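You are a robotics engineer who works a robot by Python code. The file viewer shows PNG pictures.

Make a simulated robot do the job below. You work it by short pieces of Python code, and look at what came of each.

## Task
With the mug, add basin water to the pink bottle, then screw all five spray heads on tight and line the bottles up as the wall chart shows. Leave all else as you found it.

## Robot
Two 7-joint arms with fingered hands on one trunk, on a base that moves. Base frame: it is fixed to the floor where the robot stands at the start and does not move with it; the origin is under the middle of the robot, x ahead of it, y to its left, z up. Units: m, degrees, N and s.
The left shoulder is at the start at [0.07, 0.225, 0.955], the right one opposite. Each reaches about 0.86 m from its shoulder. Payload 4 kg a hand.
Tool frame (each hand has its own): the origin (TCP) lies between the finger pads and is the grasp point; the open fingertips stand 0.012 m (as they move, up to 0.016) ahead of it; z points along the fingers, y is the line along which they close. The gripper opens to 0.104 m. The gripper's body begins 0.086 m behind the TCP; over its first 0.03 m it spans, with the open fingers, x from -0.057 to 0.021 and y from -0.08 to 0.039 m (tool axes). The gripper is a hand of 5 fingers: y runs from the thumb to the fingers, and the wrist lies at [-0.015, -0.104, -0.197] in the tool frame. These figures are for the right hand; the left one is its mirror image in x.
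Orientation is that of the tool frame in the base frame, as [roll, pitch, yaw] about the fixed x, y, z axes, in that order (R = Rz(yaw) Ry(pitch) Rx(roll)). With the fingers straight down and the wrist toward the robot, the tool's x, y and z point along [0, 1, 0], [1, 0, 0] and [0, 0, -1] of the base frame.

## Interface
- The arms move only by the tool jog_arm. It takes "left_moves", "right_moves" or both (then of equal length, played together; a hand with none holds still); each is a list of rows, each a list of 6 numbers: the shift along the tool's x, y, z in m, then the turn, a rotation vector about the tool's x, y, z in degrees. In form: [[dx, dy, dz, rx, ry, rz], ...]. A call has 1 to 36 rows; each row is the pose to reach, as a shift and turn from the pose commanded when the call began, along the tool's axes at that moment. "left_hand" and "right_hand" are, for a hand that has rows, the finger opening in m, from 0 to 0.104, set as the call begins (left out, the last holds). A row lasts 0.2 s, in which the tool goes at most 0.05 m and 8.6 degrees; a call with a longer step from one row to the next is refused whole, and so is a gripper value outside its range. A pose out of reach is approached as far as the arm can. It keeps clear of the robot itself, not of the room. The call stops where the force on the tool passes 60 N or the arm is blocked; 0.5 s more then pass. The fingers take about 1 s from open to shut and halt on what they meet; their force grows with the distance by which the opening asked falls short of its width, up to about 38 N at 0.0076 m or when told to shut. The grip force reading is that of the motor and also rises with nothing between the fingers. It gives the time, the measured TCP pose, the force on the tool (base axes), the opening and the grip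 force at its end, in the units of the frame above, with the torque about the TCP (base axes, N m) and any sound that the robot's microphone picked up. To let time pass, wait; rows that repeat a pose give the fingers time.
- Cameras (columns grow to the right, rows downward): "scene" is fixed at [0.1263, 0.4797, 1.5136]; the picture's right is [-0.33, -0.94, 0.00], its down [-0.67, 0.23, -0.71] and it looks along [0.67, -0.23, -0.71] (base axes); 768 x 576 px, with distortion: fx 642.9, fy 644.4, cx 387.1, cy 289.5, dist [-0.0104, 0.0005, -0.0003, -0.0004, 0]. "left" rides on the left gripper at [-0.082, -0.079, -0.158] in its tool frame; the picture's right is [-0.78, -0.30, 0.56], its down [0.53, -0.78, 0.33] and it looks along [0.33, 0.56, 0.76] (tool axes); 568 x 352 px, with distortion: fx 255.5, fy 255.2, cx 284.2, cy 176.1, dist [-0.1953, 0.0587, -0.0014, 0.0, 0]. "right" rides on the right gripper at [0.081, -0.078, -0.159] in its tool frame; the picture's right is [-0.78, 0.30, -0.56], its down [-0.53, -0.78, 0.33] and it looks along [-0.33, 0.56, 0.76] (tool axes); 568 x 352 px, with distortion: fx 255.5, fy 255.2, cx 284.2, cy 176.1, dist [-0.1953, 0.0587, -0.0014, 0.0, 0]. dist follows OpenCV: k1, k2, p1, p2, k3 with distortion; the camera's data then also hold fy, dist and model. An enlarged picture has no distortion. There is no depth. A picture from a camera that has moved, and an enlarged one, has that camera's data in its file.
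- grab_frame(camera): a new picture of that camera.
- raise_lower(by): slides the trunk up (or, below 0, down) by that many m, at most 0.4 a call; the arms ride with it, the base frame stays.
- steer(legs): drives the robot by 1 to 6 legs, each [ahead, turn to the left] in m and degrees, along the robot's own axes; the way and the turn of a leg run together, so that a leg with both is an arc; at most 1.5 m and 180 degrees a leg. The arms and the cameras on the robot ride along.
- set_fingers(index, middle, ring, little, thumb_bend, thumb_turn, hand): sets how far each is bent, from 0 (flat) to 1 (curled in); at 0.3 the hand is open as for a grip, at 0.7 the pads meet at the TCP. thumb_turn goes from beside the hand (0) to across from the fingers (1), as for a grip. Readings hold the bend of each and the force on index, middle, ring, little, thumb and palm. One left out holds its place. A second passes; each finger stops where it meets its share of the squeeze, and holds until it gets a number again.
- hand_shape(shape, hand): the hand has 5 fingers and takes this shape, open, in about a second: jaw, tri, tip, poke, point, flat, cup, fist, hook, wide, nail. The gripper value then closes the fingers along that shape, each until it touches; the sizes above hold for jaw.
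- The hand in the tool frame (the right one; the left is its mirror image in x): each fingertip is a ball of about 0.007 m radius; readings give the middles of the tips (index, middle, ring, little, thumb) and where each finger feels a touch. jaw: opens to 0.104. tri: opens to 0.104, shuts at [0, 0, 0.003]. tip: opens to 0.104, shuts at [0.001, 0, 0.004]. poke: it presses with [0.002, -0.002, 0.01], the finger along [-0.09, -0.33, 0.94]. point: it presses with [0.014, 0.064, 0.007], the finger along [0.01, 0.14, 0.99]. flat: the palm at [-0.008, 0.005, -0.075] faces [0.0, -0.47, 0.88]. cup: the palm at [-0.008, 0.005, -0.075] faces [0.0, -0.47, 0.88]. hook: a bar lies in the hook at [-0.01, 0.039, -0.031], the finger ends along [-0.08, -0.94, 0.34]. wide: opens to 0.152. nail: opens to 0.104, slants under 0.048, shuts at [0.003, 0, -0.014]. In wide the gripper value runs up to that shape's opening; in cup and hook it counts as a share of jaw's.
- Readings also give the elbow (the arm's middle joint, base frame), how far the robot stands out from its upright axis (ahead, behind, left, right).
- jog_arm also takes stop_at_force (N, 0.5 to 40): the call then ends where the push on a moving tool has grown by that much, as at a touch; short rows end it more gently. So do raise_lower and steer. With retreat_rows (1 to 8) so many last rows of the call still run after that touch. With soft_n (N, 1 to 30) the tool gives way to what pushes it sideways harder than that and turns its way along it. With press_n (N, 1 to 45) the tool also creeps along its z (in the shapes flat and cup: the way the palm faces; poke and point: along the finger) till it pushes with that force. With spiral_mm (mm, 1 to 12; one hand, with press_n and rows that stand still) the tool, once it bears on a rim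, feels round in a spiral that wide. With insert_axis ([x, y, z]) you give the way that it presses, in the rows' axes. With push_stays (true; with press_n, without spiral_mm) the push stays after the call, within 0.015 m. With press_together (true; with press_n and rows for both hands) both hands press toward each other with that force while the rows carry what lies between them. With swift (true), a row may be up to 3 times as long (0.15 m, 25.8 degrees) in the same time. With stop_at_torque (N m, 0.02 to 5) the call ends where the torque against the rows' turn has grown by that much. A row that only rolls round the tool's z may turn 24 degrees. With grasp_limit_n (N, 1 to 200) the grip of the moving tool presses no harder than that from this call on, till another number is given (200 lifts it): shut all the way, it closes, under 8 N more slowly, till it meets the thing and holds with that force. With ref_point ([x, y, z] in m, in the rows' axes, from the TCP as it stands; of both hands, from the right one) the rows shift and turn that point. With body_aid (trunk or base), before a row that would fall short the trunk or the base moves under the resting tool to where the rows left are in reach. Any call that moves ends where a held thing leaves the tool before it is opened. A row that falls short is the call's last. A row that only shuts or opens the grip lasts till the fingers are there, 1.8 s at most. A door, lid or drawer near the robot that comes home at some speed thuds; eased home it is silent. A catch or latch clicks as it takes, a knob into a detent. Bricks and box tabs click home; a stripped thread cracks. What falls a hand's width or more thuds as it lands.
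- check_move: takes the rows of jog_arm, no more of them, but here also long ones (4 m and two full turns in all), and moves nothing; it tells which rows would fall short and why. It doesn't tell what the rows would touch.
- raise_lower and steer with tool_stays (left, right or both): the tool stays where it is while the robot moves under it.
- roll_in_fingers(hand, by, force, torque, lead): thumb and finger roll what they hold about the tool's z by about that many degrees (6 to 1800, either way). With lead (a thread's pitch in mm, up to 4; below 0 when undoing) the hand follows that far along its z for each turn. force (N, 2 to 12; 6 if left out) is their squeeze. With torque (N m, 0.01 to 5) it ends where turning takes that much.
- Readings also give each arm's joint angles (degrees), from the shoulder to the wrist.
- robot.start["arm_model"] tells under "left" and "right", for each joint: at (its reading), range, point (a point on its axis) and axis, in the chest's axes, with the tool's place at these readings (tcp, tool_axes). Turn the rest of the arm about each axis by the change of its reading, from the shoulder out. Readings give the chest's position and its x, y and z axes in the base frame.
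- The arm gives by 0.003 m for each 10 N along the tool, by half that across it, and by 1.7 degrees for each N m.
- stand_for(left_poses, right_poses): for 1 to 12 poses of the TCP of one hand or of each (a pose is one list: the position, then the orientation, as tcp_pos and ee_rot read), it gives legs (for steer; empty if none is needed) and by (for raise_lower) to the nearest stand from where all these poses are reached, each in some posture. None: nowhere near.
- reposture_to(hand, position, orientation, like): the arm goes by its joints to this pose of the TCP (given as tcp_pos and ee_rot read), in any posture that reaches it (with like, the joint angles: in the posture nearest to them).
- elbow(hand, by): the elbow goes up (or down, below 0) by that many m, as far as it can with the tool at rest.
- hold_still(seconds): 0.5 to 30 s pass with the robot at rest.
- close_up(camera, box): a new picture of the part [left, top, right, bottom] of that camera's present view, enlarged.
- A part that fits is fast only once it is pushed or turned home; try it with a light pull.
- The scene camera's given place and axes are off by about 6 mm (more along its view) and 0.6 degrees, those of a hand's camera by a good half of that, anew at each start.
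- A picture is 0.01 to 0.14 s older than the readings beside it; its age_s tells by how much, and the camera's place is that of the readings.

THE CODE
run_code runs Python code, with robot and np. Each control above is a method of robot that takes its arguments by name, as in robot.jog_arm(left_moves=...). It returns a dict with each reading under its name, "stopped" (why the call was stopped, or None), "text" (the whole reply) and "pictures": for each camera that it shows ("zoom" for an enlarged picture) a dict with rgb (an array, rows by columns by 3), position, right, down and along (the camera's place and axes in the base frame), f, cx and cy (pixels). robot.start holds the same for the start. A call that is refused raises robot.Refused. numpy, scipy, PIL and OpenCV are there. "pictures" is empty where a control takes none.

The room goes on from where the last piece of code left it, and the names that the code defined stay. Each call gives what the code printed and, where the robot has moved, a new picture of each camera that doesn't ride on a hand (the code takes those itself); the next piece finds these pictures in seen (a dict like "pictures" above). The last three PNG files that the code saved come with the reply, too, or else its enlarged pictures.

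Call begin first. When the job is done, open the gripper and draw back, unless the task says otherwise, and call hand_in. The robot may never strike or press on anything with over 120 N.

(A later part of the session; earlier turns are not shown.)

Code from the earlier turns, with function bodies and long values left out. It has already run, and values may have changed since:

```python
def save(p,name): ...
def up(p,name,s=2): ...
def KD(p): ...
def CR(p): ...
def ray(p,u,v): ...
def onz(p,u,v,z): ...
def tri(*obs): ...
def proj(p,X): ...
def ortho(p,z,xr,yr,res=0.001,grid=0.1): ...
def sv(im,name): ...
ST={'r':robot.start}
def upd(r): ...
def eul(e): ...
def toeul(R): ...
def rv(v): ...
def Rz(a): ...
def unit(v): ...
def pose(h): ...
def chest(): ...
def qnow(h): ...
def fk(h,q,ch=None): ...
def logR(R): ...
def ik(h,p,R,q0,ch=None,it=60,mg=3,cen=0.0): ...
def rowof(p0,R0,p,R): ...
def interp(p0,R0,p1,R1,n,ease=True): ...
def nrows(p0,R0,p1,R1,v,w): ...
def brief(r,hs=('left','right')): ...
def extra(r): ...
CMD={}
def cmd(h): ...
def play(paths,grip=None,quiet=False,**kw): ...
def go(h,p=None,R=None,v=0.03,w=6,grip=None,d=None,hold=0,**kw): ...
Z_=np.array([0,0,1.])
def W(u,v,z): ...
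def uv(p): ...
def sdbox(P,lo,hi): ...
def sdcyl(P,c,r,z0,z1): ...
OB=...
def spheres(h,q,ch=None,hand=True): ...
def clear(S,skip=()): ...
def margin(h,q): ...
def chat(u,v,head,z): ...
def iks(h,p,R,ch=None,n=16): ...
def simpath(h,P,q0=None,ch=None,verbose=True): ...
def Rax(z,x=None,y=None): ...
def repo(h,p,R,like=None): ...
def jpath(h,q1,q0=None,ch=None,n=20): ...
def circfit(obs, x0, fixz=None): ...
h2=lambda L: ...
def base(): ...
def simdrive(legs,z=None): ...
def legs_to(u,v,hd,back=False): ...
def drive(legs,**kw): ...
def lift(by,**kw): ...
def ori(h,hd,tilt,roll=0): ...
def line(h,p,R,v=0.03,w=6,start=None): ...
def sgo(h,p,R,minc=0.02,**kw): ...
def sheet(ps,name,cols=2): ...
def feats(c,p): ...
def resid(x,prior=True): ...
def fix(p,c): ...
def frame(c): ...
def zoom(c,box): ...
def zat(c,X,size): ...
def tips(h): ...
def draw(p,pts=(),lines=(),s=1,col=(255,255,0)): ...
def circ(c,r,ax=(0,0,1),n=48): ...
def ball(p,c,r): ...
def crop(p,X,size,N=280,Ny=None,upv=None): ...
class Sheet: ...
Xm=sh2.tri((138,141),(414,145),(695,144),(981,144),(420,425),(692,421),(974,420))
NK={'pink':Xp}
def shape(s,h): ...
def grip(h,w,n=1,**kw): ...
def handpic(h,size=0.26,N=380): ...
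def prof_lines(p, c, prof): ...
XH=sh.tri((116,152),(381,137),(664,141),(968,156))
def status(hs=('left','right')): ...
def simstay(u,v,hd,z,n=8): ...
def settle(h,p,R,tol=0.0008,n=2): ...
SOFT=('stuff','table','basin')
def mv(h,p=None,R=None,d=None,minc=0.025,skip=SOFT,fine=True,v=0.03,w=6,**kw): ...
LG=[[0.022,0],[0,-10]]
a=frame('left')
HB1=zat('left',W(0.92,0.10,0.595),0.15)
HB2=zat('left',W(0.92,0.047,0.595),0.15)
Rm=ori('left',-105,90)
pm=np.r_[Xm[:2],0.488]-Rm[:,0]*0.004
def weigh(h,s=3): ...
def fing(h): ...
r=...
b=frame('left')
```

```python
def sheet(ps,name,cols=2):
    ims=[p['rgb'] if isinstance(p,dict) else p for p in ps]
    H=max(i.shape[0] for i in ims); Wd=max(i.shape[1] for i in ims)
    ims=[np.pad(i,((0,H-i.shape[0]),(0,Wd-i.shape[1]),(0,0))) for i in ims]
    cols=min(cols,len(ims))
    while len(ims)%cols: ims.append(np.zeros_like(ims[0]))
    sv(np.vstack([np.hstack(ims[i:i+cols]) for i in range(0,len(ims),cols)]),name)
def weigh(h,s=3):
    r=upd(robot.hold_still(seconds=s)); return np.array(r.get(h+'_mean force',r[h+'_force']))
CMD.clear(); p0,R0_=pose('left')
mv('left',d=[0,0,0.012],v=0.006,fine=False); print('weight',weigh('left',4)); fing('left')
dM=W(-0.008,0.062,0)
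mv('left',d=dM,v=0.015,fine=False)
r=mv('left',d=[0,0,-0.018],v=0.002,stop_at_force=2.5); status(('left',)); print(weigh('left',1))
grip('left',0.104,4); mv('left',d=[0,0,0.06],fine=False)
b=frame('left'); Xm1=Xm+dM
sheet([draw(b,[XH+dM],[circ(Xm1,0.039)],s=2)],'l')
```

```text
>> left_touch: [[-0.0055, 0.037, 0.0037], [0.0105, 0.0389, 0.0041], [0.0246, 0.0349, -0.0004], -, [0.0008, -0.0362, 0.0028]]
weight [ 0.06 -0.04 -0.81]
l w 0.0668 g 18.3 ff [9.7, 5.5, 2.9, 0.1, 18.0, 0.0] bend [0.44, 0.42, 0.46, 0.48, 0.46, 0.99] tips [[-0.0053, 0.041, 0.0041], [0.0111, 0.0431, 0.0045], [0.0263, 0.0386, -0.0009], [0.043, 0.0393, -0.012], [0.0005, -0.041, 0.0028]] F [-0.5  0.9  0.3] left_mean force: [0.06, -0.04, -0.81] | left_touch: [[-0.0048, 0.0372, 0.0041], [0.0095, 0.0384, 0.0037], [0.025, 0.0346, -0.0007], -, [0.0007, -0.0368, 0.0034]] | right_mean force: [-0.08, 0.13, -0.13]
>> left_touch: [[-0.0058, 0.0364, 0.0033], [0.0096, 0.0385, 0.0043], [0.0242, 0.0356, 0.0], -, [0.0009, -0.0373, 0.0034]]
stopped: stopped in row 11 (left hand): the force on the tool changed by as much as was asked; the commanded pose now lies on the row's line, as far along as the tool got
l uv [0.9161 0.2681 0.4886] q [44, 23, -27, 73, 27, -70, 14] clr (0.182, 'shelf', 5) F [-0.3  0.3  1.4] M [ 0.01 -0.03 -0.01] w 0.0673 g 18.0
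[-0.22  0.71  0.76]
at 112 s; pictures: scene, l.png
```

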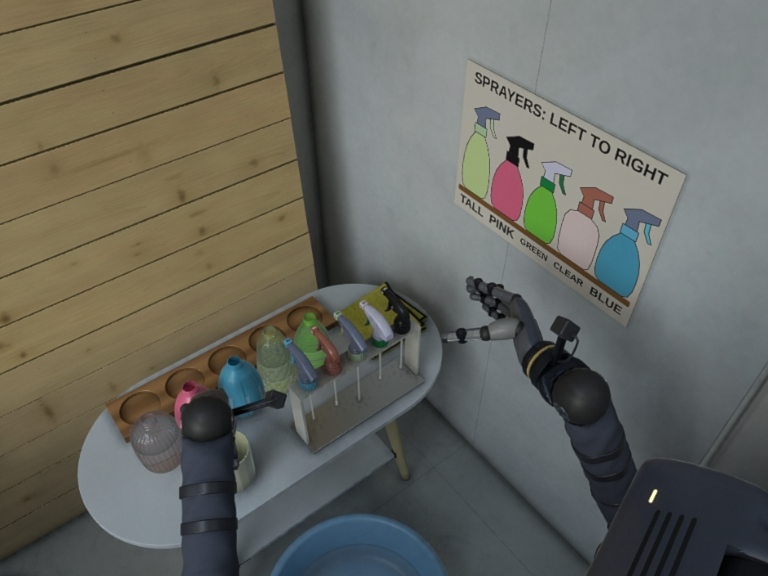

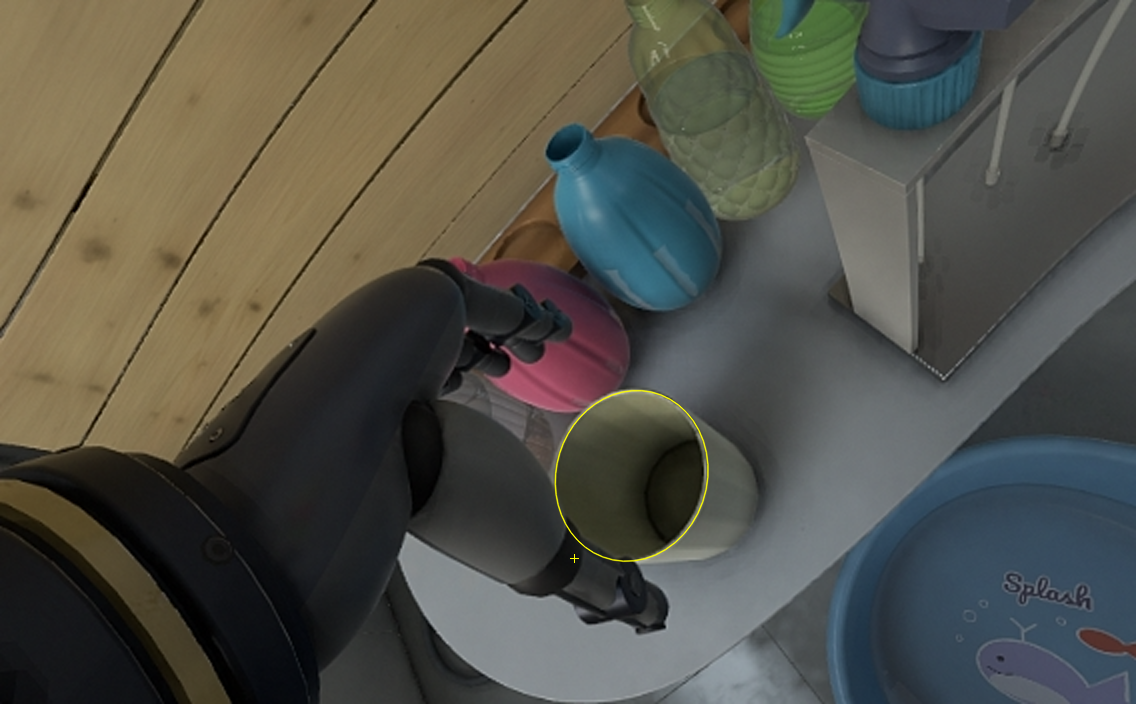

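```python
mv('left',d=[0,0,0.07],fine=False)
mv('left',W(0.90,0.42,0.66),ori('left',-40,40),fine=False)
Rg=ori('right',38,10); pg=np.r_[Xm1[:2],0.468]
mv('right',W(0.76,0.08,0.66),ori('right',38,10),fine=False)
status()
if simstay(*base()[:3],0.70): lift(0.70-base()[3],tool_stays='both')
mv('right',pg-Rg[:,2]*0.12+[0,0,0.05],Rg,fine=False)
mv('right',pg-Rg[:,2]*0.10,Rg); status()
a=frame('right'); b=frame('left'); z=zat('scene',Xm1,0.3)
sheet([draw(x,[XH+dM],[circ(Xm1,0.039)]) for x in (a,b)],'l'); sv(draw(z,[XH+dM],[circ(Xm1,0.039)]),'a')
```

```text
l uv [0.9001 0.4221 0.659 ] q [28, 22, 10, 106, 11, -78, 71] clr (0.143, 'shelf', 6) F [-0.1  0.3 -1. ] M [-0.01 -0.02  0.  ] w 0.0985 g 0.1
r uv [0.7596 0.0789 0.6592] q [24, 12, -46, 117, -27, -60, 130] clr (0.124, 'wall', 6) F [ 0.3 -0.1 -0.5] M [ 0.04 -0.    0.01] w 0.1039 g 0.0
 stay left err 0.0000 (0.143, 'shelf', 6) [ 46.  25.   7. 105.  13. -94.  70.]
 stay right err 0.0000 (0.124, 'wall', 6) [ 38.   7. -42. 123. -14. -78. 119.]
lift None  base [  0.1925   0.159  -10.6      0.7011]
l uv [0.8986 0.4217 0.6589] q [46, 26, 7, 105, 13, -94, 70] clr (0.163, 'shelf', 5) F [0.  0.1 0.2] M [-0.01  0.03  0.02] w 0.0985 g 0.1
r uv [0.8415 0.2129 0.4855] q [46, -2, -71, 82, -34, -62, 160] clr (0.186, 'wall', 6) F [-0.8 -0.3  0.5] M [-0.03  0.02 -0.01] w 0.1039 g 0.0
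at 127 s; pictures: scene, l.png, a.png
```

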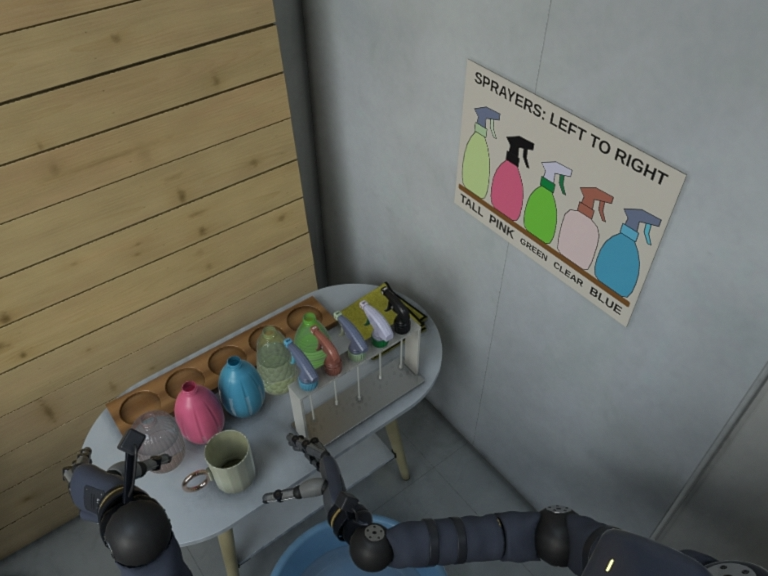

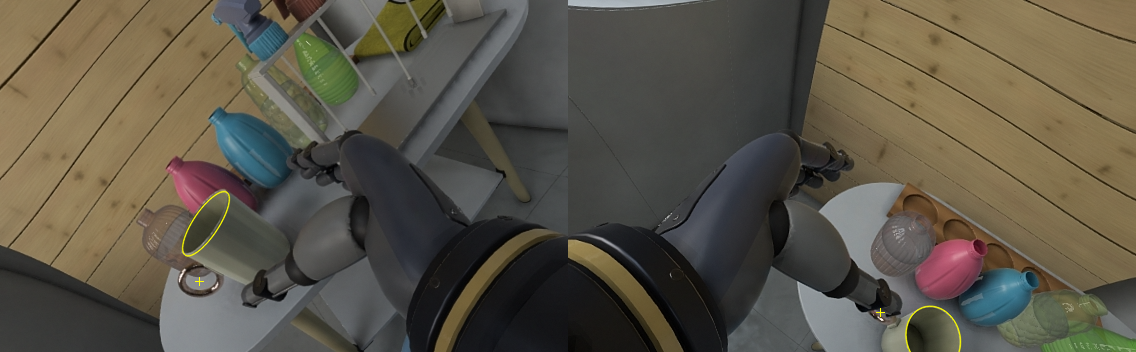

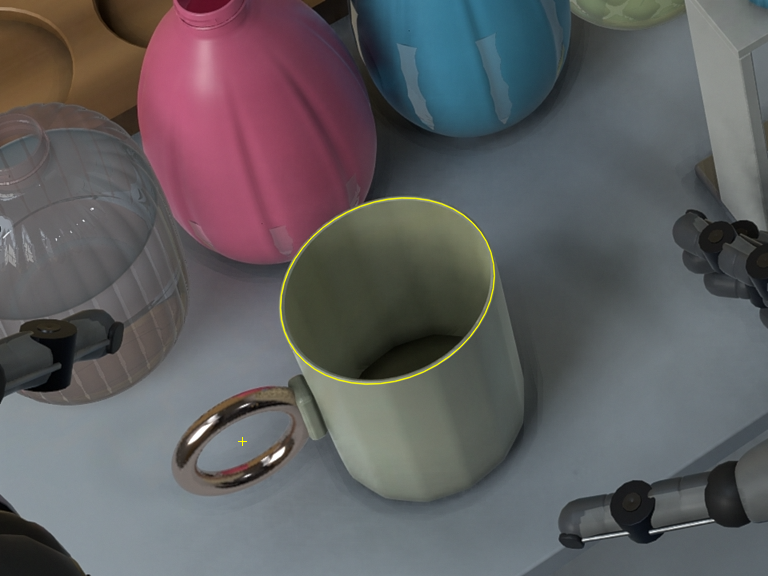

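```python
r=mv('right',pg,Rg,stop_at_force=3); 
if not r['stopped']:
    settle('right',pg,Rg); status(('right',))
    r=grip('right',0.0,2,grasp_limit_n=28); fing('right')
    CMD.pop('right'); PG=pose('right')
    a=frame('right')
    mv('right',d=[0,0,0.03],v=0.01,fine=False); print('weight',weigh('right',4)); fing('right')
    b=frame('right'); p,R=pose('right')
    MUGT=dict(c=PG[1].T@(Xm1-PG[0]),a=PG[1].T@Z_,h=PG[1].T@(XH+dM-PG[0])); print(MUGT)
    z=zat('right',p+R@MUGT['c'],0.16); z2=zat('scene',p,0.25)
    L=[circ(p+R@MUGT['c'],0.039,R@MUGT['a']),circ(p+R@(MUGT['c']-MUGT['a']*0.093),0.034,R@MUGT['a'])]
    sheet([draw(z,[p+R@MUGT['h']],L),draw(z2,[p+R@MUGT['h']],L)],'a')
```

```text
>> right hand out of reach, approached as far as the arm can: row 5 (row 5: the arm would meet the robot's body; short by 0.011 m and 0.0 degrees)
r uv [0.9128 0.2656 0.4719] q [55, -17, -75, 49, -34, -52, 173] clr (0.236, 'wall', 2) F [-0.6 -0.2  0.6] M [ 0.03 -0.02  0.  ] w 0.1039 g 0.0
r w 0.0683 g 28.1 ff [13.8, 6.3, 3.5, 0.0, 23.7, 0.1] bend [0.42, 0.42, 0.44, 0.46, 0.46, 0.99] tips [[0.0063, 0.043, 0.0039], [-0.0107, 0.043, 0.0044], [-0.0279, 0.0414, 0.0001], [-0.043, 0.0411, -0.0112], [-0.0001, -0.0416, 0.003]] F [0.  0.  0.8] left_mean force: [-0.29, 0.09, -0.04] | right_mean force: [0.08, 0.22, 0.01] | right_touch: [[0.0061, 0.0394, 0.004], [-0.0114, 0.0377, 0.0046], [-0.0263, 0.0365, 0.0025], -, [0.0011, -0.0358, 0.0032]] | right joints allow a turn about the tool's z of: [0.0, -10.0]
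>> right_touch: [[0.0064, 0.0386, 0.0043], [-0.0112, 0.0392, 0.0037], [-0.0263, 0.0374, 0.0023], -, [0.0012, -0.0358, 0.0033]]
weight [ 0.16  0.05 -0.81]
r w 0.0629 g 28.1 ff [15.7, 8.1, 3.7, 0.1, 27.6, 0.0] bend [0.42, 0.42, 0.44, 0.47, 0.5, 1.0] tips [[0.0063, 0.043, 0.0039], [-0.0107, 0.043, 0.0044], [-0.0275, 0.041, 0.0005], [-0.0435, 0.0398, -0.0116], [0.0001, -0.0403, 0.0026]] F [ 0.3 -0.2 -0.1] left_mean force: [0.0, -0.06, 0.04] | right_mean force: [0.16, 0.05, -0.81] | right_touch: [[0.0059, 0.039, 0.0041], [-0.0107, 0.0389, 0.004], [-0.0265, 0.037, 0.0019], -, [-0.0001, -0.0361, 0.0033]]
{'c': array([ 0.0335, -0.0003,  0.0036]), 'a': array([ 0.9848, -0.0012, -0.1736]), 'h': array([-0.0015, -0.051 ,  0.054 ])}
at 139 s; pictures: scene, a.png
```

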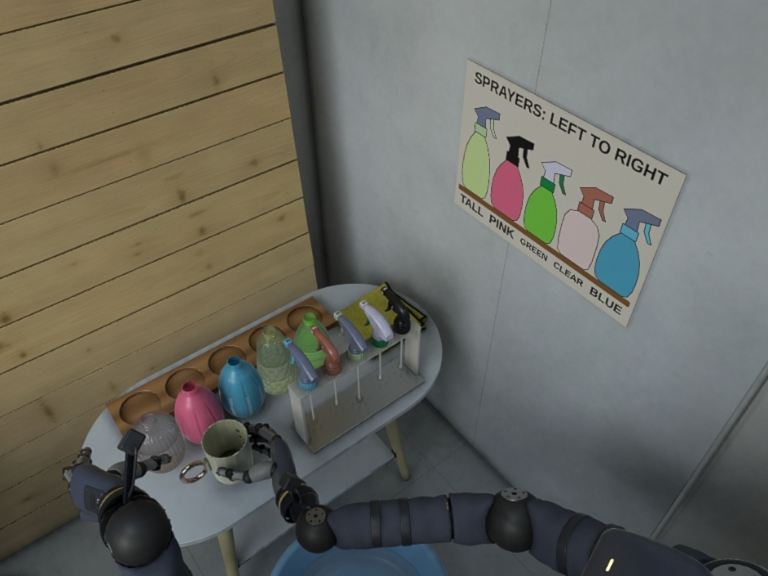

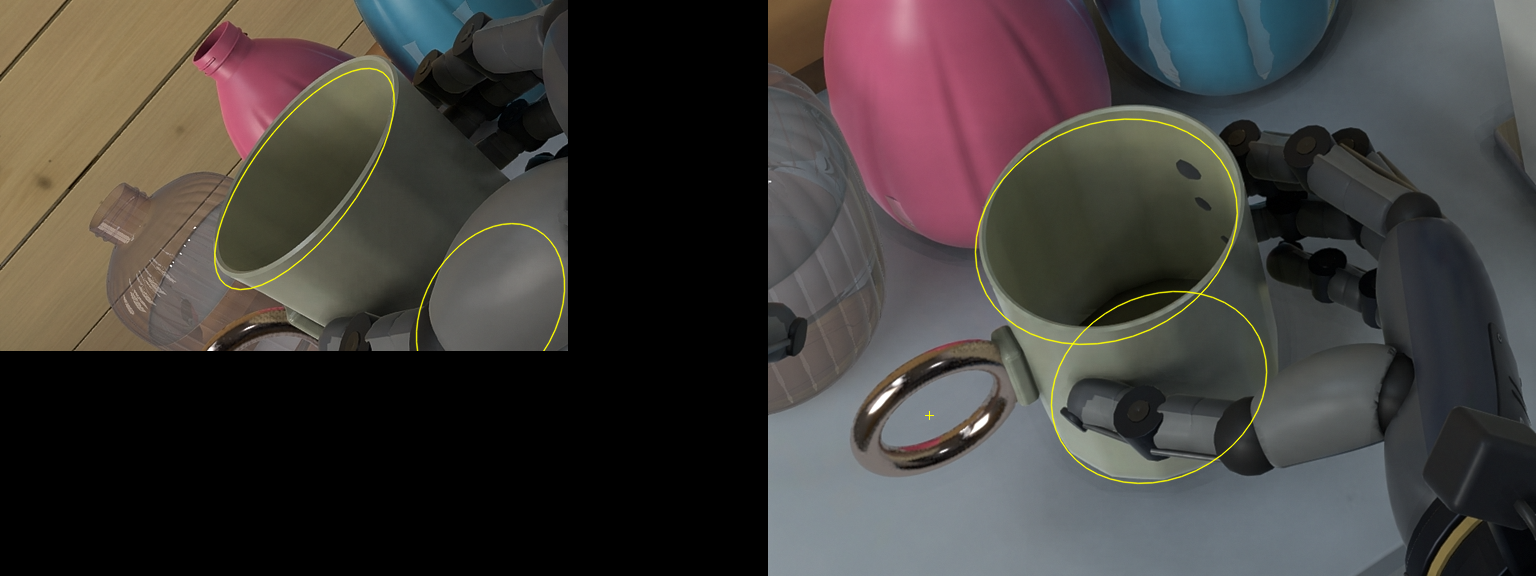

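```python
r=mv('right',d=[0,0,-0.036],v=0.003,stop_at_force=2.0); status(('right',))
grip('right',0.104,5); fing('right')
if simstay(0.1925,0.159,10,0.70): drive([[0,20]],tool_stays='both')
status()
z=zat('right',Xm1,0.16); z2=zat('scene',Xm1,0.25)
sh=Sheet([z,z2],Xm1,0.12,N=480,cols=2,name='a',lines=[circ(Xm1,0.039)],pts=[XH+dM])
```

```text
stopped: stopped in row 15 (right hand): the force on the tool changed by as much as was asked; the commanded pose now lies on the row's line, as far along as the tool got
r uv [0.9129 0.2675 0.4722] q [55, -17, -75, 49, -34, -52, 173] clr (0.235, 'wall', 2) F [-0.6  0.3 -0.9] M [ 0.01 -0.01 -0.02] w 0.0231 g 28.6
r w 0.0968 g 0.1 ff [0.0, 0.0, 0.0, 0.0, 0.0, 0.0] bend [0.3, 0.3, 0.3, 0.32, 0.35, 0.97] tips [[0.0057, 0.0586, 0.0025], [-0.011, 0.059, 0.0037], [-0.0289, 0.0591, 0.0009], [-0.0432, 0.0564, -0.0192], [-0.0002, -0.059, 0.0011]] F [-0.2 -0.2  0.3] left_mean force: [0.04, 0.07, -0.09] | right_mean force: [0.01, -0.02, 0.08] | right joints allow a turn about the tool's z of: [0.0, -10.0]
 stay left err 0.0000 (0.14, 'shelf', 5) [ 58.   6. -13.  86.  10. -83.  72.]
 stay right err 0.0001 (0.227, 'wall', 2) [ 45.   9. -59.  77. -36. -64. 163.]
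drive None  base [0.1924 0.159  9.0647 0.6997]
l uv [0.9015 0.4187 0.6578] q [58, 6, -12, 87, 10, -83, 72] clr (0.143, 'shelf', 5) F [ 0.7 -0.5 -1. ] M [-0.02 -0.    0.  ] w 0.0985 g 0.1
r uv [0.9123 0.2623 0.471 ] q [50, 11, -67, 77, -31, -66, 168] clr (0.221, 'wall', 6) F [-0.3 -0.   0.5] M [ 0.    0.   -0.05] w 0.0968 g 0.0
at 153 s; pictures: scene, a.png
```

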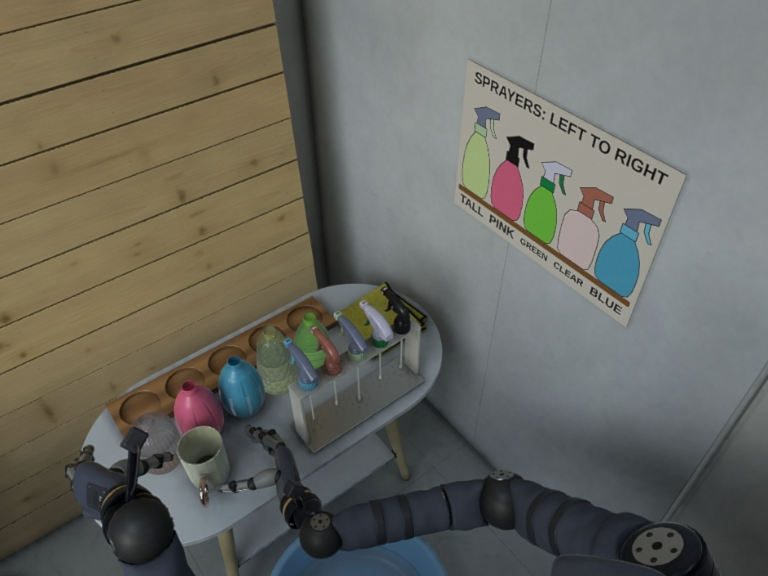

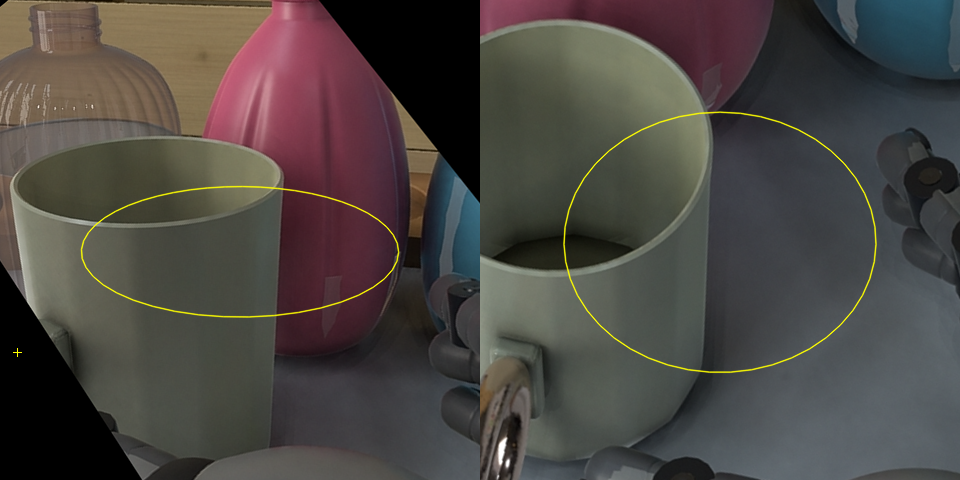

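```python
Xg=W(0.945,0.31,0.504)
zs=zat('scene',W(0.98,0.31,0.49),0.3); zl=frame('left'); zr=frame('right')
sh=Sheet([zs,zl,zr],W(0.98,0.31,0.50),0.24,N=380,cols=3,name='a',lines=[circ(NK['pink'],0.0125),circ(NK['clear'],0.0125),circ(NK['blue'],0.0125),circ(Xg,0.039)],gain=1.3)
```

```text
at 155 s; pictures: a.png
```

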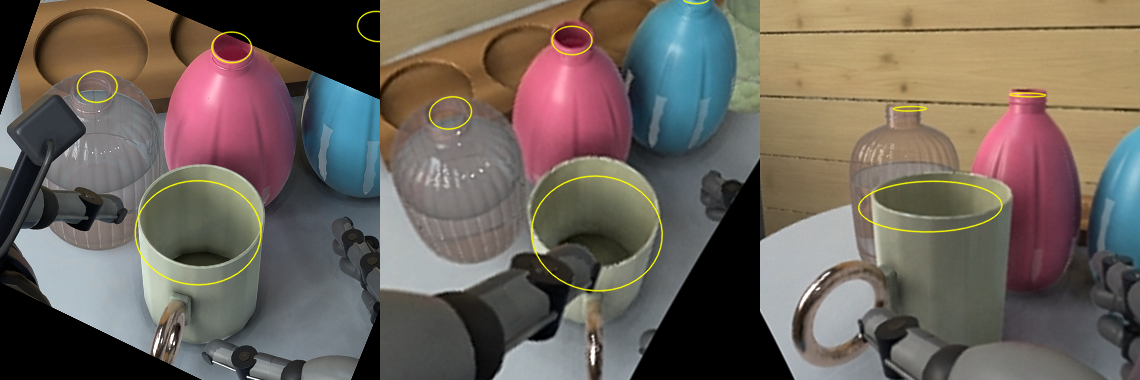

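```python
Xg=sh.tri((201,215),(595,213),(943,193)); Hg=sh.tri((168,338),(595,342),(843,314)); dh=uv(Hg-Xg); ha=np.degrees(np.arctan2(dh[1],dh[0])); print('handle',ha,np.hypot(*dh[:2]))
def mv(h,p=None,R=None,d=None,minc=0.025,skip=SOFT,fine=True,v=0.03,w=6,tol=0.006,**kw):
    p0,R0=cmd(h); p=p0 if p is None else np.array(p,float); R=R0 if R is None else R
    if d is not None: p=p+np.array(d,float)
    q=qnow(h); me=0; wc=(9,)
    for pp,RR in line(h,p,R):
        q,e=ik(h,pp,RR,q,mg=1); me=max(me,e); wc=min(wc,clear(spheres(h,q),skip))
    if me>0.003 or wc[0]<minc: raise RuntimeError('not moved %s err %.4f %s q %s'%(h,me,wc,q.round()))
    r=go(h,p,R,quiet=True,v=v,w=w,**kw)
    ex=' | '.join(s for s in extra(r).split(' | ') if s and 'joints allow' not in s and '_touch' not in s and 'mean force' not in s)
    if ex: print('>>',ex)
    if r['stopped']:
        if 'stop_at_force' in kw or 'stop_at_torque' in kw: print('stopped:',r['stopped'][:70]); return r
        raise RuntimeError('stopped '+str(r['stopped']))
    if 'out of reach' in ex or np.linalg.norm(pose(h)[0]-p)>tol: CMD.pop(h,None); raise RuntimeError('fell short '+str(uv(pose(h)[0])))
    if fine: settle(h,p,R)
    return ST['r']
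p,R=pose('right')
mv('right',p-R[:,2]*0.03,fine=False,v=0.01); mv('right',W(0.80,0.17,0.52),fine=False)
mv('right',W(0.76,0.0,0.56),ori('right',40,25),fine=False)
Rm=ori('left',ha-180,52); pm=np.r_[Xg[:2],0.488]-Rm[:,0]*0.002
mv('left',pm-Rm[:,2]*0.10+[0,0,0.03],Rm,fine=False); mv('left',pm-Rm[:,2]*0.07,Rm); status()
a=frame('left'); b=frame('right')
sh=Sheet([zat('left',Xg,0.2),zat('right',Xg,0.2)],Xg,0.18,N=480,cols=2,name='a',lines=[circ(Xg,0.039)],pts=[Hg],gain=1.3)
```

```text
tri uv [0.9547 0.3061 0.5065] err mm [0.5 0.4 0.2]
tri uv [0.8958 0.3364 0.461 ] err mm [1.3 1.4 2.7]
handle 152.77584840332835 0.0662153562802177
Traceback (most recent call last):
  File "code33", line 21, in <module>
    mv('right',W(0.76,0.0,0.56),ori('right',40,25),fine=False)
    ~~^^^^^^^^^^^^^^^^^^^^^^^^^^^^^^^^^^^^^^^^^^^^^^^^^^^^^^^^
  File "code33", line 9, in mv
    if me>0.003 or wc[0]<minc: raise RuntimeError('not moved %s err %.4f %s q %s'%(h,me,wc,q.round()))
                               ^^^^^^^^^^^^^^^^^^^^^^^^^^^^^^^^^^^^^^^^^^^^^^^^^^^^^^^^^^^^^^^^^^^^^^^
RuntimeError: not moved right err 0.0000 (-0.033, 'wall', 6) q [ 24.  59. -33. 139.   3. -77. 140.]
at 160 s; pictures: scene
```

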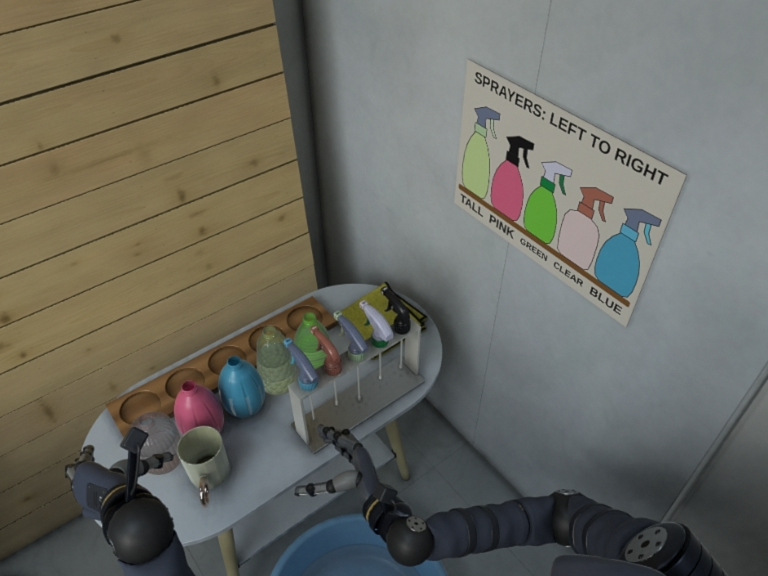

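```python
def elb(h,by):
    r=upd(robot.elbow(hand=h,by=float(by))); CMD.pop(h,None); ex=' | '.join(s for s in extra(r).split(' | ') if s and 'joints allow' not in s and '_touch' not in s and 'mean force' not in s)
    print('elbow',h,uv(r[h+'_elbow']),qnow(h).round().astype(int).tolist(),ex); return r
print(uv(ST['r']['right_elbow'])); elb('right',-0.12)
mv('right',W(0.77,0.02,0.54),ori('right',35,20),fine=False)
Rm=ori('left',ha-180,52); pm=np.r_[Xg[:2],0.490]-Rm[:,0]*0.002
mv('left',pm-Rm[:,2]*0.10+[0,0,0.03],Rm,fine=False); mv('left',pm-Rm[:,2]*0.07,Rm); status()
sh=Sheet([zat('left',Xg,0.2),zat('right',Xg,0.2)],Xg,0.18,N=480,cols=2,name='a',lines=[circ(Xg,0.039)],pts=[Hg],gain=1.3)
```

```text
[ 0.4793 -0.1417  0.4395]
elbow right [ 0.3983 -0.0642  0.3832] [14, 7, -31, 116, -40, -61, 127] right hand out of reach, approached as far as the arm can: row 1
l uv [0.918  0.323  0.5468] q [61, 2, -40, 74, 0, -88, 100] clr (0.169, 'shelf', 5) F [-0.1 -0.3  0. ] M [-0.02 -0.03 -0.02] w 0.0985 g 0.0
r uv [0.7693 0.0193 0.5386] q [8, 27, -16, 135, -16, -74, 118] clr (0.09, 'wall', 6) F [-0.3  0.3 -0.3] M [-0.   -0.01  0.03] w 0.0968 g 0.1
at 169 s; pictures: scene, a.png
```

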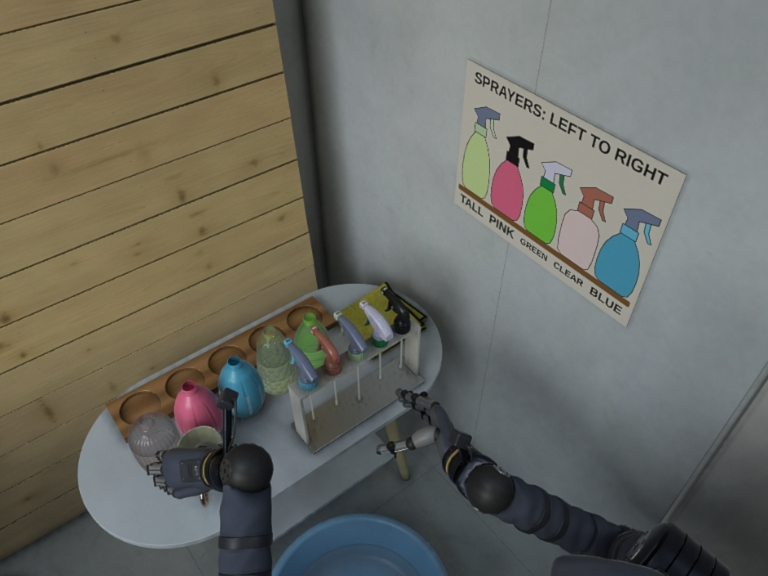

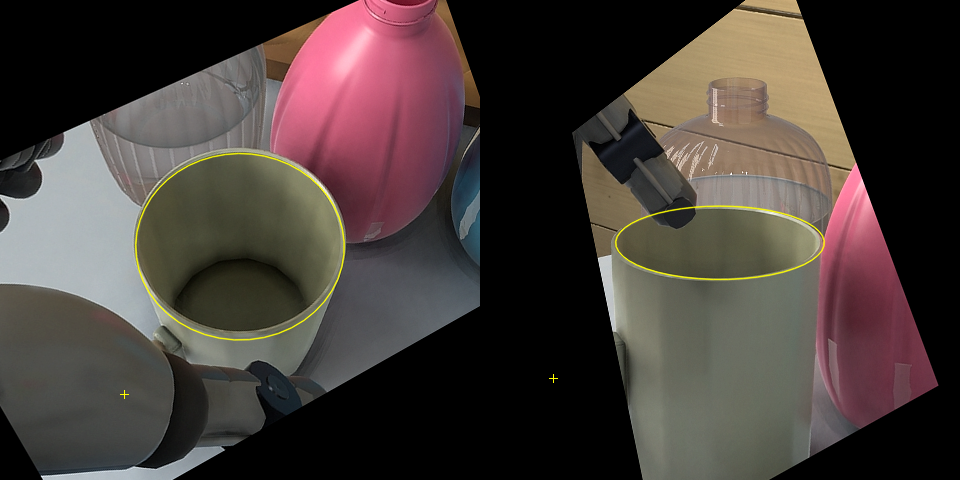

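```python
Rm=ori('left',-10,52); pm=np.r_[Xg[:2],0.489]-Rm[:,0]*0.002
mv('left',pm-Rm[:,2]*0.06,Rm,grip=0.098)
r=mv('left',pm,Rm,stop_at_force=2.5); status(('left',))
assert not r['stopped']
r=grip('left',0.0,2,grasp_limit_n=10); fing('left')
CMD.clear(); p0,R0_=pose('left')
mv('left',d=[0,0,0.010],v=0.006,fine=False)
Xm1=W(0.915,0.262,0.5055); dR=Rz(95-ha)
mv('left',d=W(-0.025,-0.02,0),v=0.01,fine=False)
mv('left',np.r_[(Xm1+dR@(p0-Xg))[:2],p0[2]+0.010],dR@R0_,v=0.012,w=5); fing('left')
r=mv('left',d=[0,0,-0.016],v=0.002,stop_at_force=2.0); status(('left',))
grip('left',0.104,4); p,R=pose('left'); mv('left',p-R[:,2]*0.07,fine=False)
H1=Xm1+dR@(Hg-Xg)
mv('left',W(0.86,0.42,0.62),ori('left',-50,40),fine=False)
sh=Sheet([zat('left',Xm1,0.2),zat('scene',Xm1,0.2),zat('right',Xm1,0.2)],Xm1,0.18,N=380,cols=3,name='a',lines=[circ(Xm1,0.039)],pts=[H1],gain=1.3)
```

```text
l uv [0.9561 0.3073 0.4906] q [74, -5, -66, 45, 12, -84, 130] clr (0.201, 'shelf', 3) F [-1.1  0.5  0.7] M [-0.02 -0.06 -0.02] w 0.0961 g 0.1
l w 0.0898 g 0.2 ff [0.1, 0.1, 0.0, 0.0, 0.0, 0.1] bend [0.32, 0.42, 0.41, 0.48, 0.33, 0.97] tips [[-0.0065, 0.0567, 0.0029], [0.0114, 0.0426, 0.0037], [0.0286, 0.0449, 0.0016], [0.0406, 0.0348, -0.0097], [-0.0003, -0.0564, 0.0036]] F [ 0.4 -0.2 -0.2] left_mean force: [0.24, -0.16, 0.05] | right_mean force: [0.02, 0.02, -0.02] | left joints allow a turn about the tool's z of: [170.0, -20.0]
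l w 0.0823 g 9.7 ff [0.0, 4.8, 0.1, 0.0, 4.7, 0.0] bend [0.4, 0.45, 0.45, 0.45, 0.36, 0.98] tips [[-0.0061, 0.0438, 0.0061], [0.0107, 0.0397, 0.0054], [0.0281, 0.0403, 0.0009], [0.0422, 0.0413, -0.0119], [-0.0015, -0.0473, 0.0036]] F [ 0.2  0.5 -0.6] left_touch: [-, [0.0098, 0.0338, 0.0051], -, -, [-0.0008, -0.0417, -0.0016]] | left joints allow a turn about the tool's z of: [30.0, -70.0]
>> stopped in row 7 (left hand): the force on the tool changed by as much as was asked; the commanded pose now lies on the row's line, as far along as the tool got
stopped: stopped in row 7 (left hand): the force on the tool changed by as much
l uv [0.9177 0.2631 0.4958] q [78, 19, -79, 70, 52, -47, 85] clr (0.098, 'shelf', 5) F [-0.6  0.1  0. ] M [-0.02 -0.02  0.  ] w 0.0804 g 9.8
Traceback (most recent call last):
  File "code35", line 15, in <module>
    mv('left',W(0.86,0.42,0.62),ori('left',-50,40),fine=False)
    ~~^^^^^^^^^^^^^^^^^^^^^^^^^^^^^^^^^^^^^^^^^^^^^^^^^^^^^^^^
  File "code33", line 9, in mv
    if me>0.003 or wc[0]<minc: raise RuntimeError('not moved %s err %.4f %s q %s'%(h,me,wc,q.round()))
                               ^^^^^^^^^^^^^^^^^^^^^^^^^^^^^^^^^^^^^^^^^^^^^^^^^^^^^^^^^^^^^^^^^^^^^^^
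RuntimeError: not moved left err 0.0002 (-0.045, 'shelf', 6) q [ 80.  45. -69.  95.  49. -55. 103.]
at 193 s; pictures: scene
```

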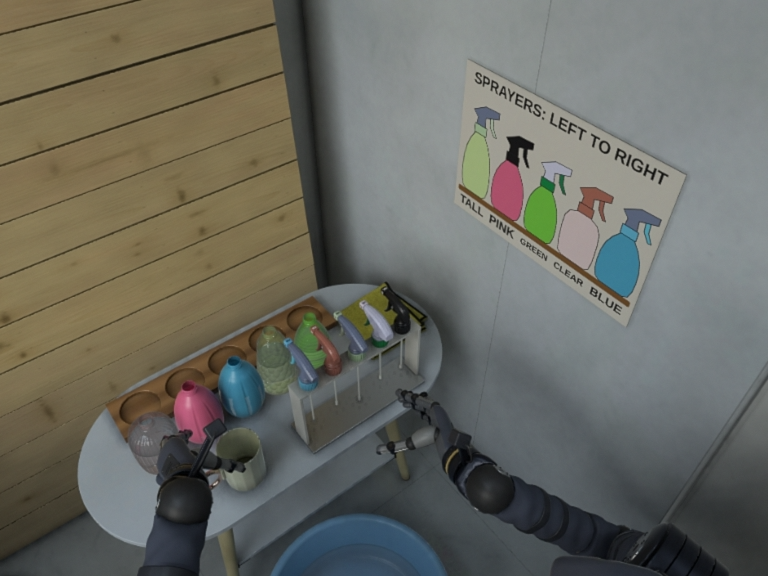

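```python
def close(h,N,maxn=8,show=True):
    prev=None
    for i in range(maxn):
        r=grip(h,0.0,2 if i==0 else 4,grasp_limit_n=N); ff=r[h+'_finger forces']
        ok=r[h+'_finger_force']>0.75*min(N,36) and ff[4]>0.45*min(N,36) and sum(ff[:4])>0.45*min(N,36)
        w=r[h+'_gripper_width']
        if ok and prev is not None and abs(w-prev)<0.0012: break
        prev=w if ok else None
    if show: fing(h)
    if not ok: raise RuntimeError('no firm grip')
    return r
def fing(h):
    r=ST['r']; print(h[0],'w',r[h+'_gripper_width'],'g',r[h+'_finger_force'],'ff',r[h+'_finger forces'],'bend',r[h+'_bend'],'touch',r.get(h+'_touch'),'F',uv(r[h+'_force']).round(1))
def opn(h,w=0.104,n=4):
    r=grip(h,w,n,grasp_limit_n=200); return r
mv('left',d=[0,0,0.05],fine=False)
elb('left',-0.18)
mv('left',W(0.86,0.42,0.62),ori('left',-50,40),fine=False); status()
sh=Sheet([zat('left',Xm1,0.2),zat('scene',Xm1,0.2),zat('right',Xm1,0.2)],Xm1,0.18,N=380,cols=3,name='a',lines=[circ(Xm1,0.039)],pts=[H1],gain=1.3)
```

```text
elbow left [0.5179 0.4149 0.5482] [60, -4, -12, 76, 18, -84, 46] left hand out of reach, approached as far as the arm can: row 1
l uv [0.8573 0.4219 0.6194] q [50, 16, -13, 96, 26, -82, 69] clr (0.086, 'shelf', 6) F [-0.2  0.1  0.6] M [-0.02 -0.    0.01] w 0.1031 g 0.0
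r uv [0.7707 0.0189 0.5385] q [9, 27, -16, 135, -15, -74, 118] clr (0.091, 'wall', 6) F [ 0.1 -0.3  0. ] M [-0.01 -0.01  0.01] w 0.0968 g 0.0
at 200 s; pictures: scene, a.png
```

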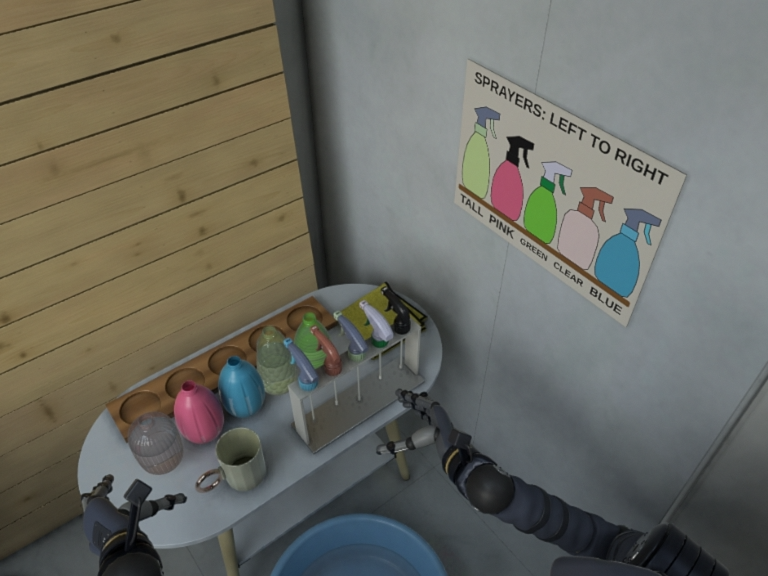

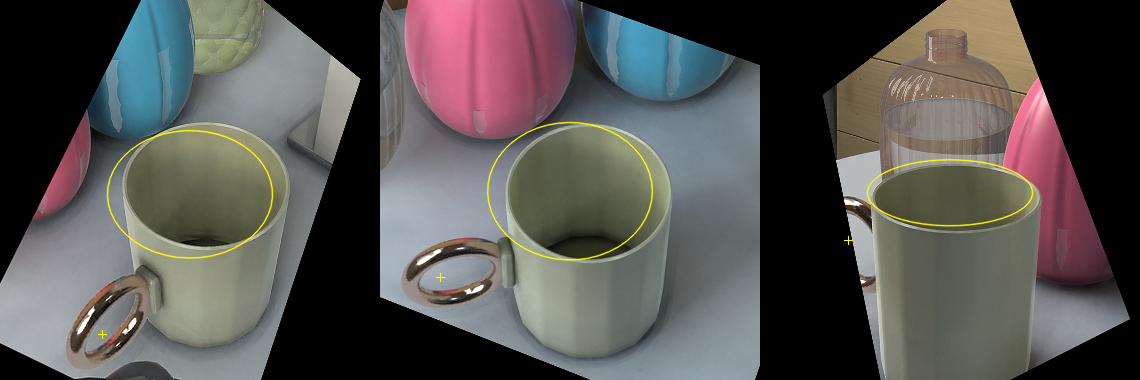

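```python
Xm1=sh.tri((206,185),(589,193),(957,198)); H1=sh.tri((108,322),(454,272)); dh=uv(H1-Xm1); ha=np.degrees(np.arctan2(dh[1],dh[0])); print('handle',ha)
Rg=ori('right',ha-45,10); fdir=unit(np.r_[Rg[:2,2],0]); pg=np.r_[Xm1[:2],0.470]+fdir*0.003
opn('right')
mv('right',W(0.78,0.12,0.53),Rg,fine=False)
mv('right',pg-Rg[:,2]*0.10+[0,0,0.005],Rg,fine=False); mv('right',pg-Rg[:,2]*0.07,Rg); status(('right',))
r=mv('right',pg,Rg,stop_at_force=2.5); assert not r['stopped']
status(('right',)); close('right',18); CMD.pop('right'); PG=pose('right')
for i in range(3): weigh('right',3); fing('right')
MUGT=dict(c=PG[1].T@(Xm1-PG[0]),a=PG[1].T@Z_,h=PG[1].T@(H1-PG[0])); print(MUGT)
def muglines():
    p,R=pose('right'); return [circ(p+R@MUGT['c'],0.039,R@MUGT['a']),circ(p+R@(MUGT['c']-MUGT['a']*0.093),0.035,R@MUGT['a'])]
sh=Sheet([zat('left',Xm1,0.2),zat('scene',Xm1,0.2),zat('right',Xm1,0.2)],Xm1-[0,0,0.02],0.16,N=380,cols=3,name='a',lines=muglines(),pts=[H1],gain=1.3)
```

```text
tri uv [0.9114 0.2539 0.5048] err mm [0.4 0.5 0.4]
tri uv [0.9146 0.3199 0.4536] err mm [0.3 0.3]
handle 87.18978110187587
r uv [0.8615 0.2112 0.4807] q [24, 9, -37, 98, -39, -53, 140] clr (0.211, 'wall', 6) F [-0.3  0.6  0. ] M [ 0.01 -0.01 -0.01] w 0.0968 g 0.0
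r uv [0.9132 0.2555 0.4703] q [32, 1, -37, 80, -43, -48, 144] clr (0.238, 'wall', 1) F [ 0.1  0.5 -0.8] M [ 0.    0.   -0.01] w 0.0968 g 0.0
r w 0.0665 g 17.8 ff [10.0, 5.3, 2.7, 0.1, 18.2, 0.0] bend [0.41, 0.41, 0.42, 0.44, 0.48, 0.99] touch [[0.0057, 0.0405, 0.004], [-0.0113, 0.0398, 0.0045], [-0.0268, 0.0384, 0.0], None, [-0.0004, -0.034, 0.0031]] F [-0.2  1.1  0.9]
r w 0.0666 g 18.3 ff [10.3, 5.0, 2.9, 0.0, 18.1, 0.1] bend [0.41, 0.41, 0.41, 0.44, 0.48, 1.0] touch [[0.006, 0.0413, 0.004], [-0.0114, 0.0396, 0.0043], [-0.0274, 0.0396, -0.0002], None, [-0.0006, -0.0333, 0.0034]] F [-0.4 -0.3 -0.1]
r w 0.0671 g 18.3 ff [10.4, 5.5, 2.4, 0.1, 18.1, 0.1] bend [0.4, 0.41, 0.41, 0.44, 0.48, 0.99] touch [[0.0063, 0.0412, 0.0037], [-0.0115, 0.0407, 0.0044], [-0.0271, 0.0386, -0.0003], None, [0.0001, -0.0342, 0.0026]] F [-0.9 -0.3  1.1]
r w 0.0672 g 17.9 ff [10.2, 4.8, 2.8, 0.0, 18.1, 0.0] bend [0.4, 0.41, 0.41, 0.44, 0.48, 1.0] touch [[0.0058, 0.0412, 0.0039], [-0.0102, 0.0403, 0.0037], [-0.0267, 0.0395, 0.0003], None, [0.0002, -0.0335, 0.0029]] F [-0.5 -0.   1.5]
{'c': array([ 0.0335, -0.    , -0.0086]), 'a': array([ 0.9839,  0.0009, -0.1788]), 'h': array([-0.0085, -0.0469,  0.0464])}
at 225 s; pictures: scene, a.png
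```

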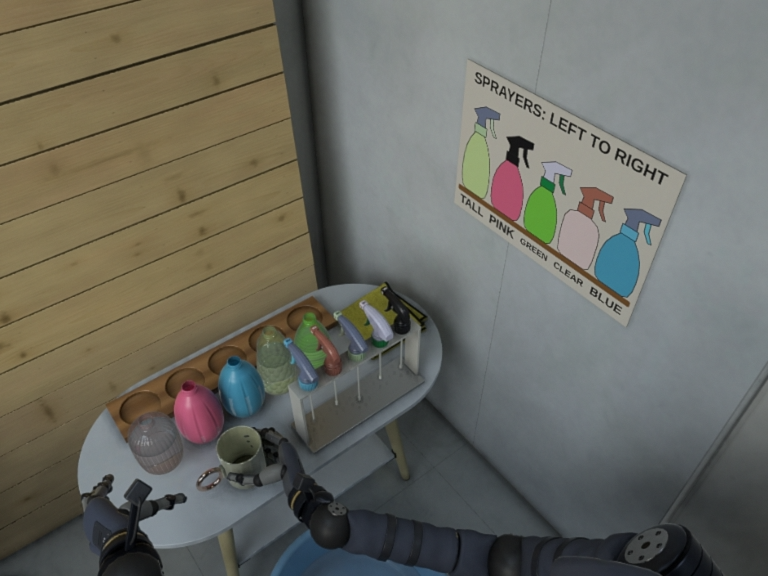

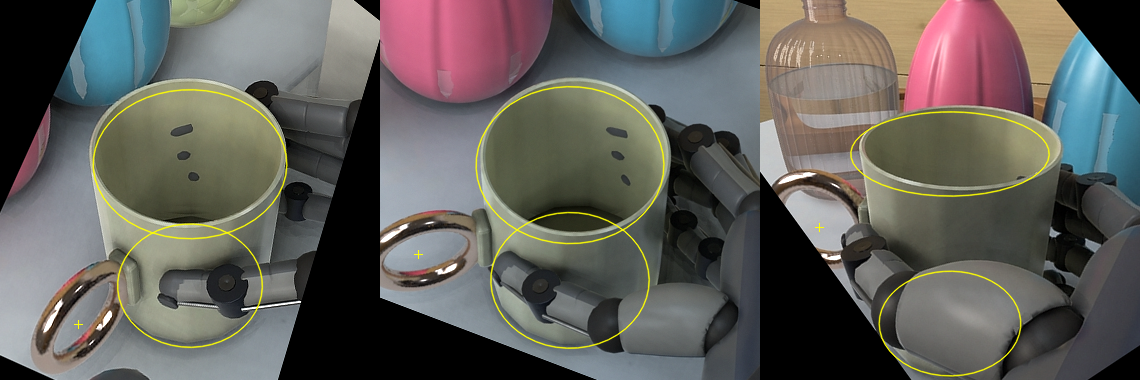

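```python
mv('right',d=[0,0,0.015],v=0.006,fine=False)
for i in range(2): print(weigh('right',4)); fing('right')
a0=zoom('right',[130,130,380,330])
mv('right',W(0.80,0.18,0.50),v=0.02,fine=False)
mv('right',W(0.73,0.10,0.47),ori('right',35,35),v=0.02,fine=False); status(); fing('right')
weigh('right',6); fing('right')
a1=zoom('right',[130,130,380,330]); sheet([a0,a1],'a')
```

```text
[ 0.04  0.12 -0.72]
r w 0.0649 g 18.3 ff [10.4, 5.8, 2.2, 0.0, 18.3, 0.1] bend [0.4, 0.41, 0.41, 0.44, 0.52, 1.0] touch [[0.0054, 0.0413, 0.0043], [-0.0109, 0.04, 0.0039], [-0.0271, 0.0404, 0.0011], None, [-0.0005, -0.0345, 0.0025]] F [ 0.5  0.2 -0.6]
[-0.1  -0.08 -0.73]
r w 0.0649 g 17.9 ff [10.4, 5.8, 2.3, 0.0, 18.4, 0.1] bend [0.4, 0.41, 0.41, 0.44, 0.52, 1.0] touch [[0.006, 0.0408, 0.0045], [-0.011, 0.0399, 0.0037], [-0.0269, 0.0404, 0.0012], None, [0.0002, -0.0333, 0.0027]] F [-0.  -0.4 -0.7]
l uv [0.8572 0.4217 0.6195] q [50, 16, -14, 96, 26, -82, 69] clr (0.086, 'shelf', 6) F [0.3 0.4 0.7] M [0.   0.01 0.02] w 0.1031 g 0.0
r uv [0.7267 0.1015 0.4719] q [14, 20, -36, 132, -26, -93, 116] clr (0.141, 'wall', 6) F [ 1.4 -0.5 -0.7] M [-0.01  0.01 -0.01] w 0.0644 g 18.4
r w 0.0644 g 18.4 ff [10.4, 5.4, 2.0, 0.0, 17.8, 0.0] bend [0.41, 0.41, 0.42, 0.44, 0.52, 0.99] touch [[0.0063, 0.0418, 0.0045], [-0.0116, 0.0401, 0.0044], [-0.0283, 0.0391, 0.0006], None, [0.0004, -0.0334, 0.0027]] F [ 1.4 -0.5 -0.7]
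r w 0.0645 g 18.5 ff [10.4, 5.0, 2.6, 0.0, 17.8, 0.0] bend [0.41, 0.41, 0.42, 0.44, 0.52, 1.0] touch [[0.0061, 0.041, 0.0044], [-0.0108, 0.0399, 0.0039], [-0.0267, 0.0405, 0.0], None, [0.0004, -0.0338, 0.0031]] F [-0.4 -0.6 -0.7]
at 244 s; pictures: scene, a.png
```

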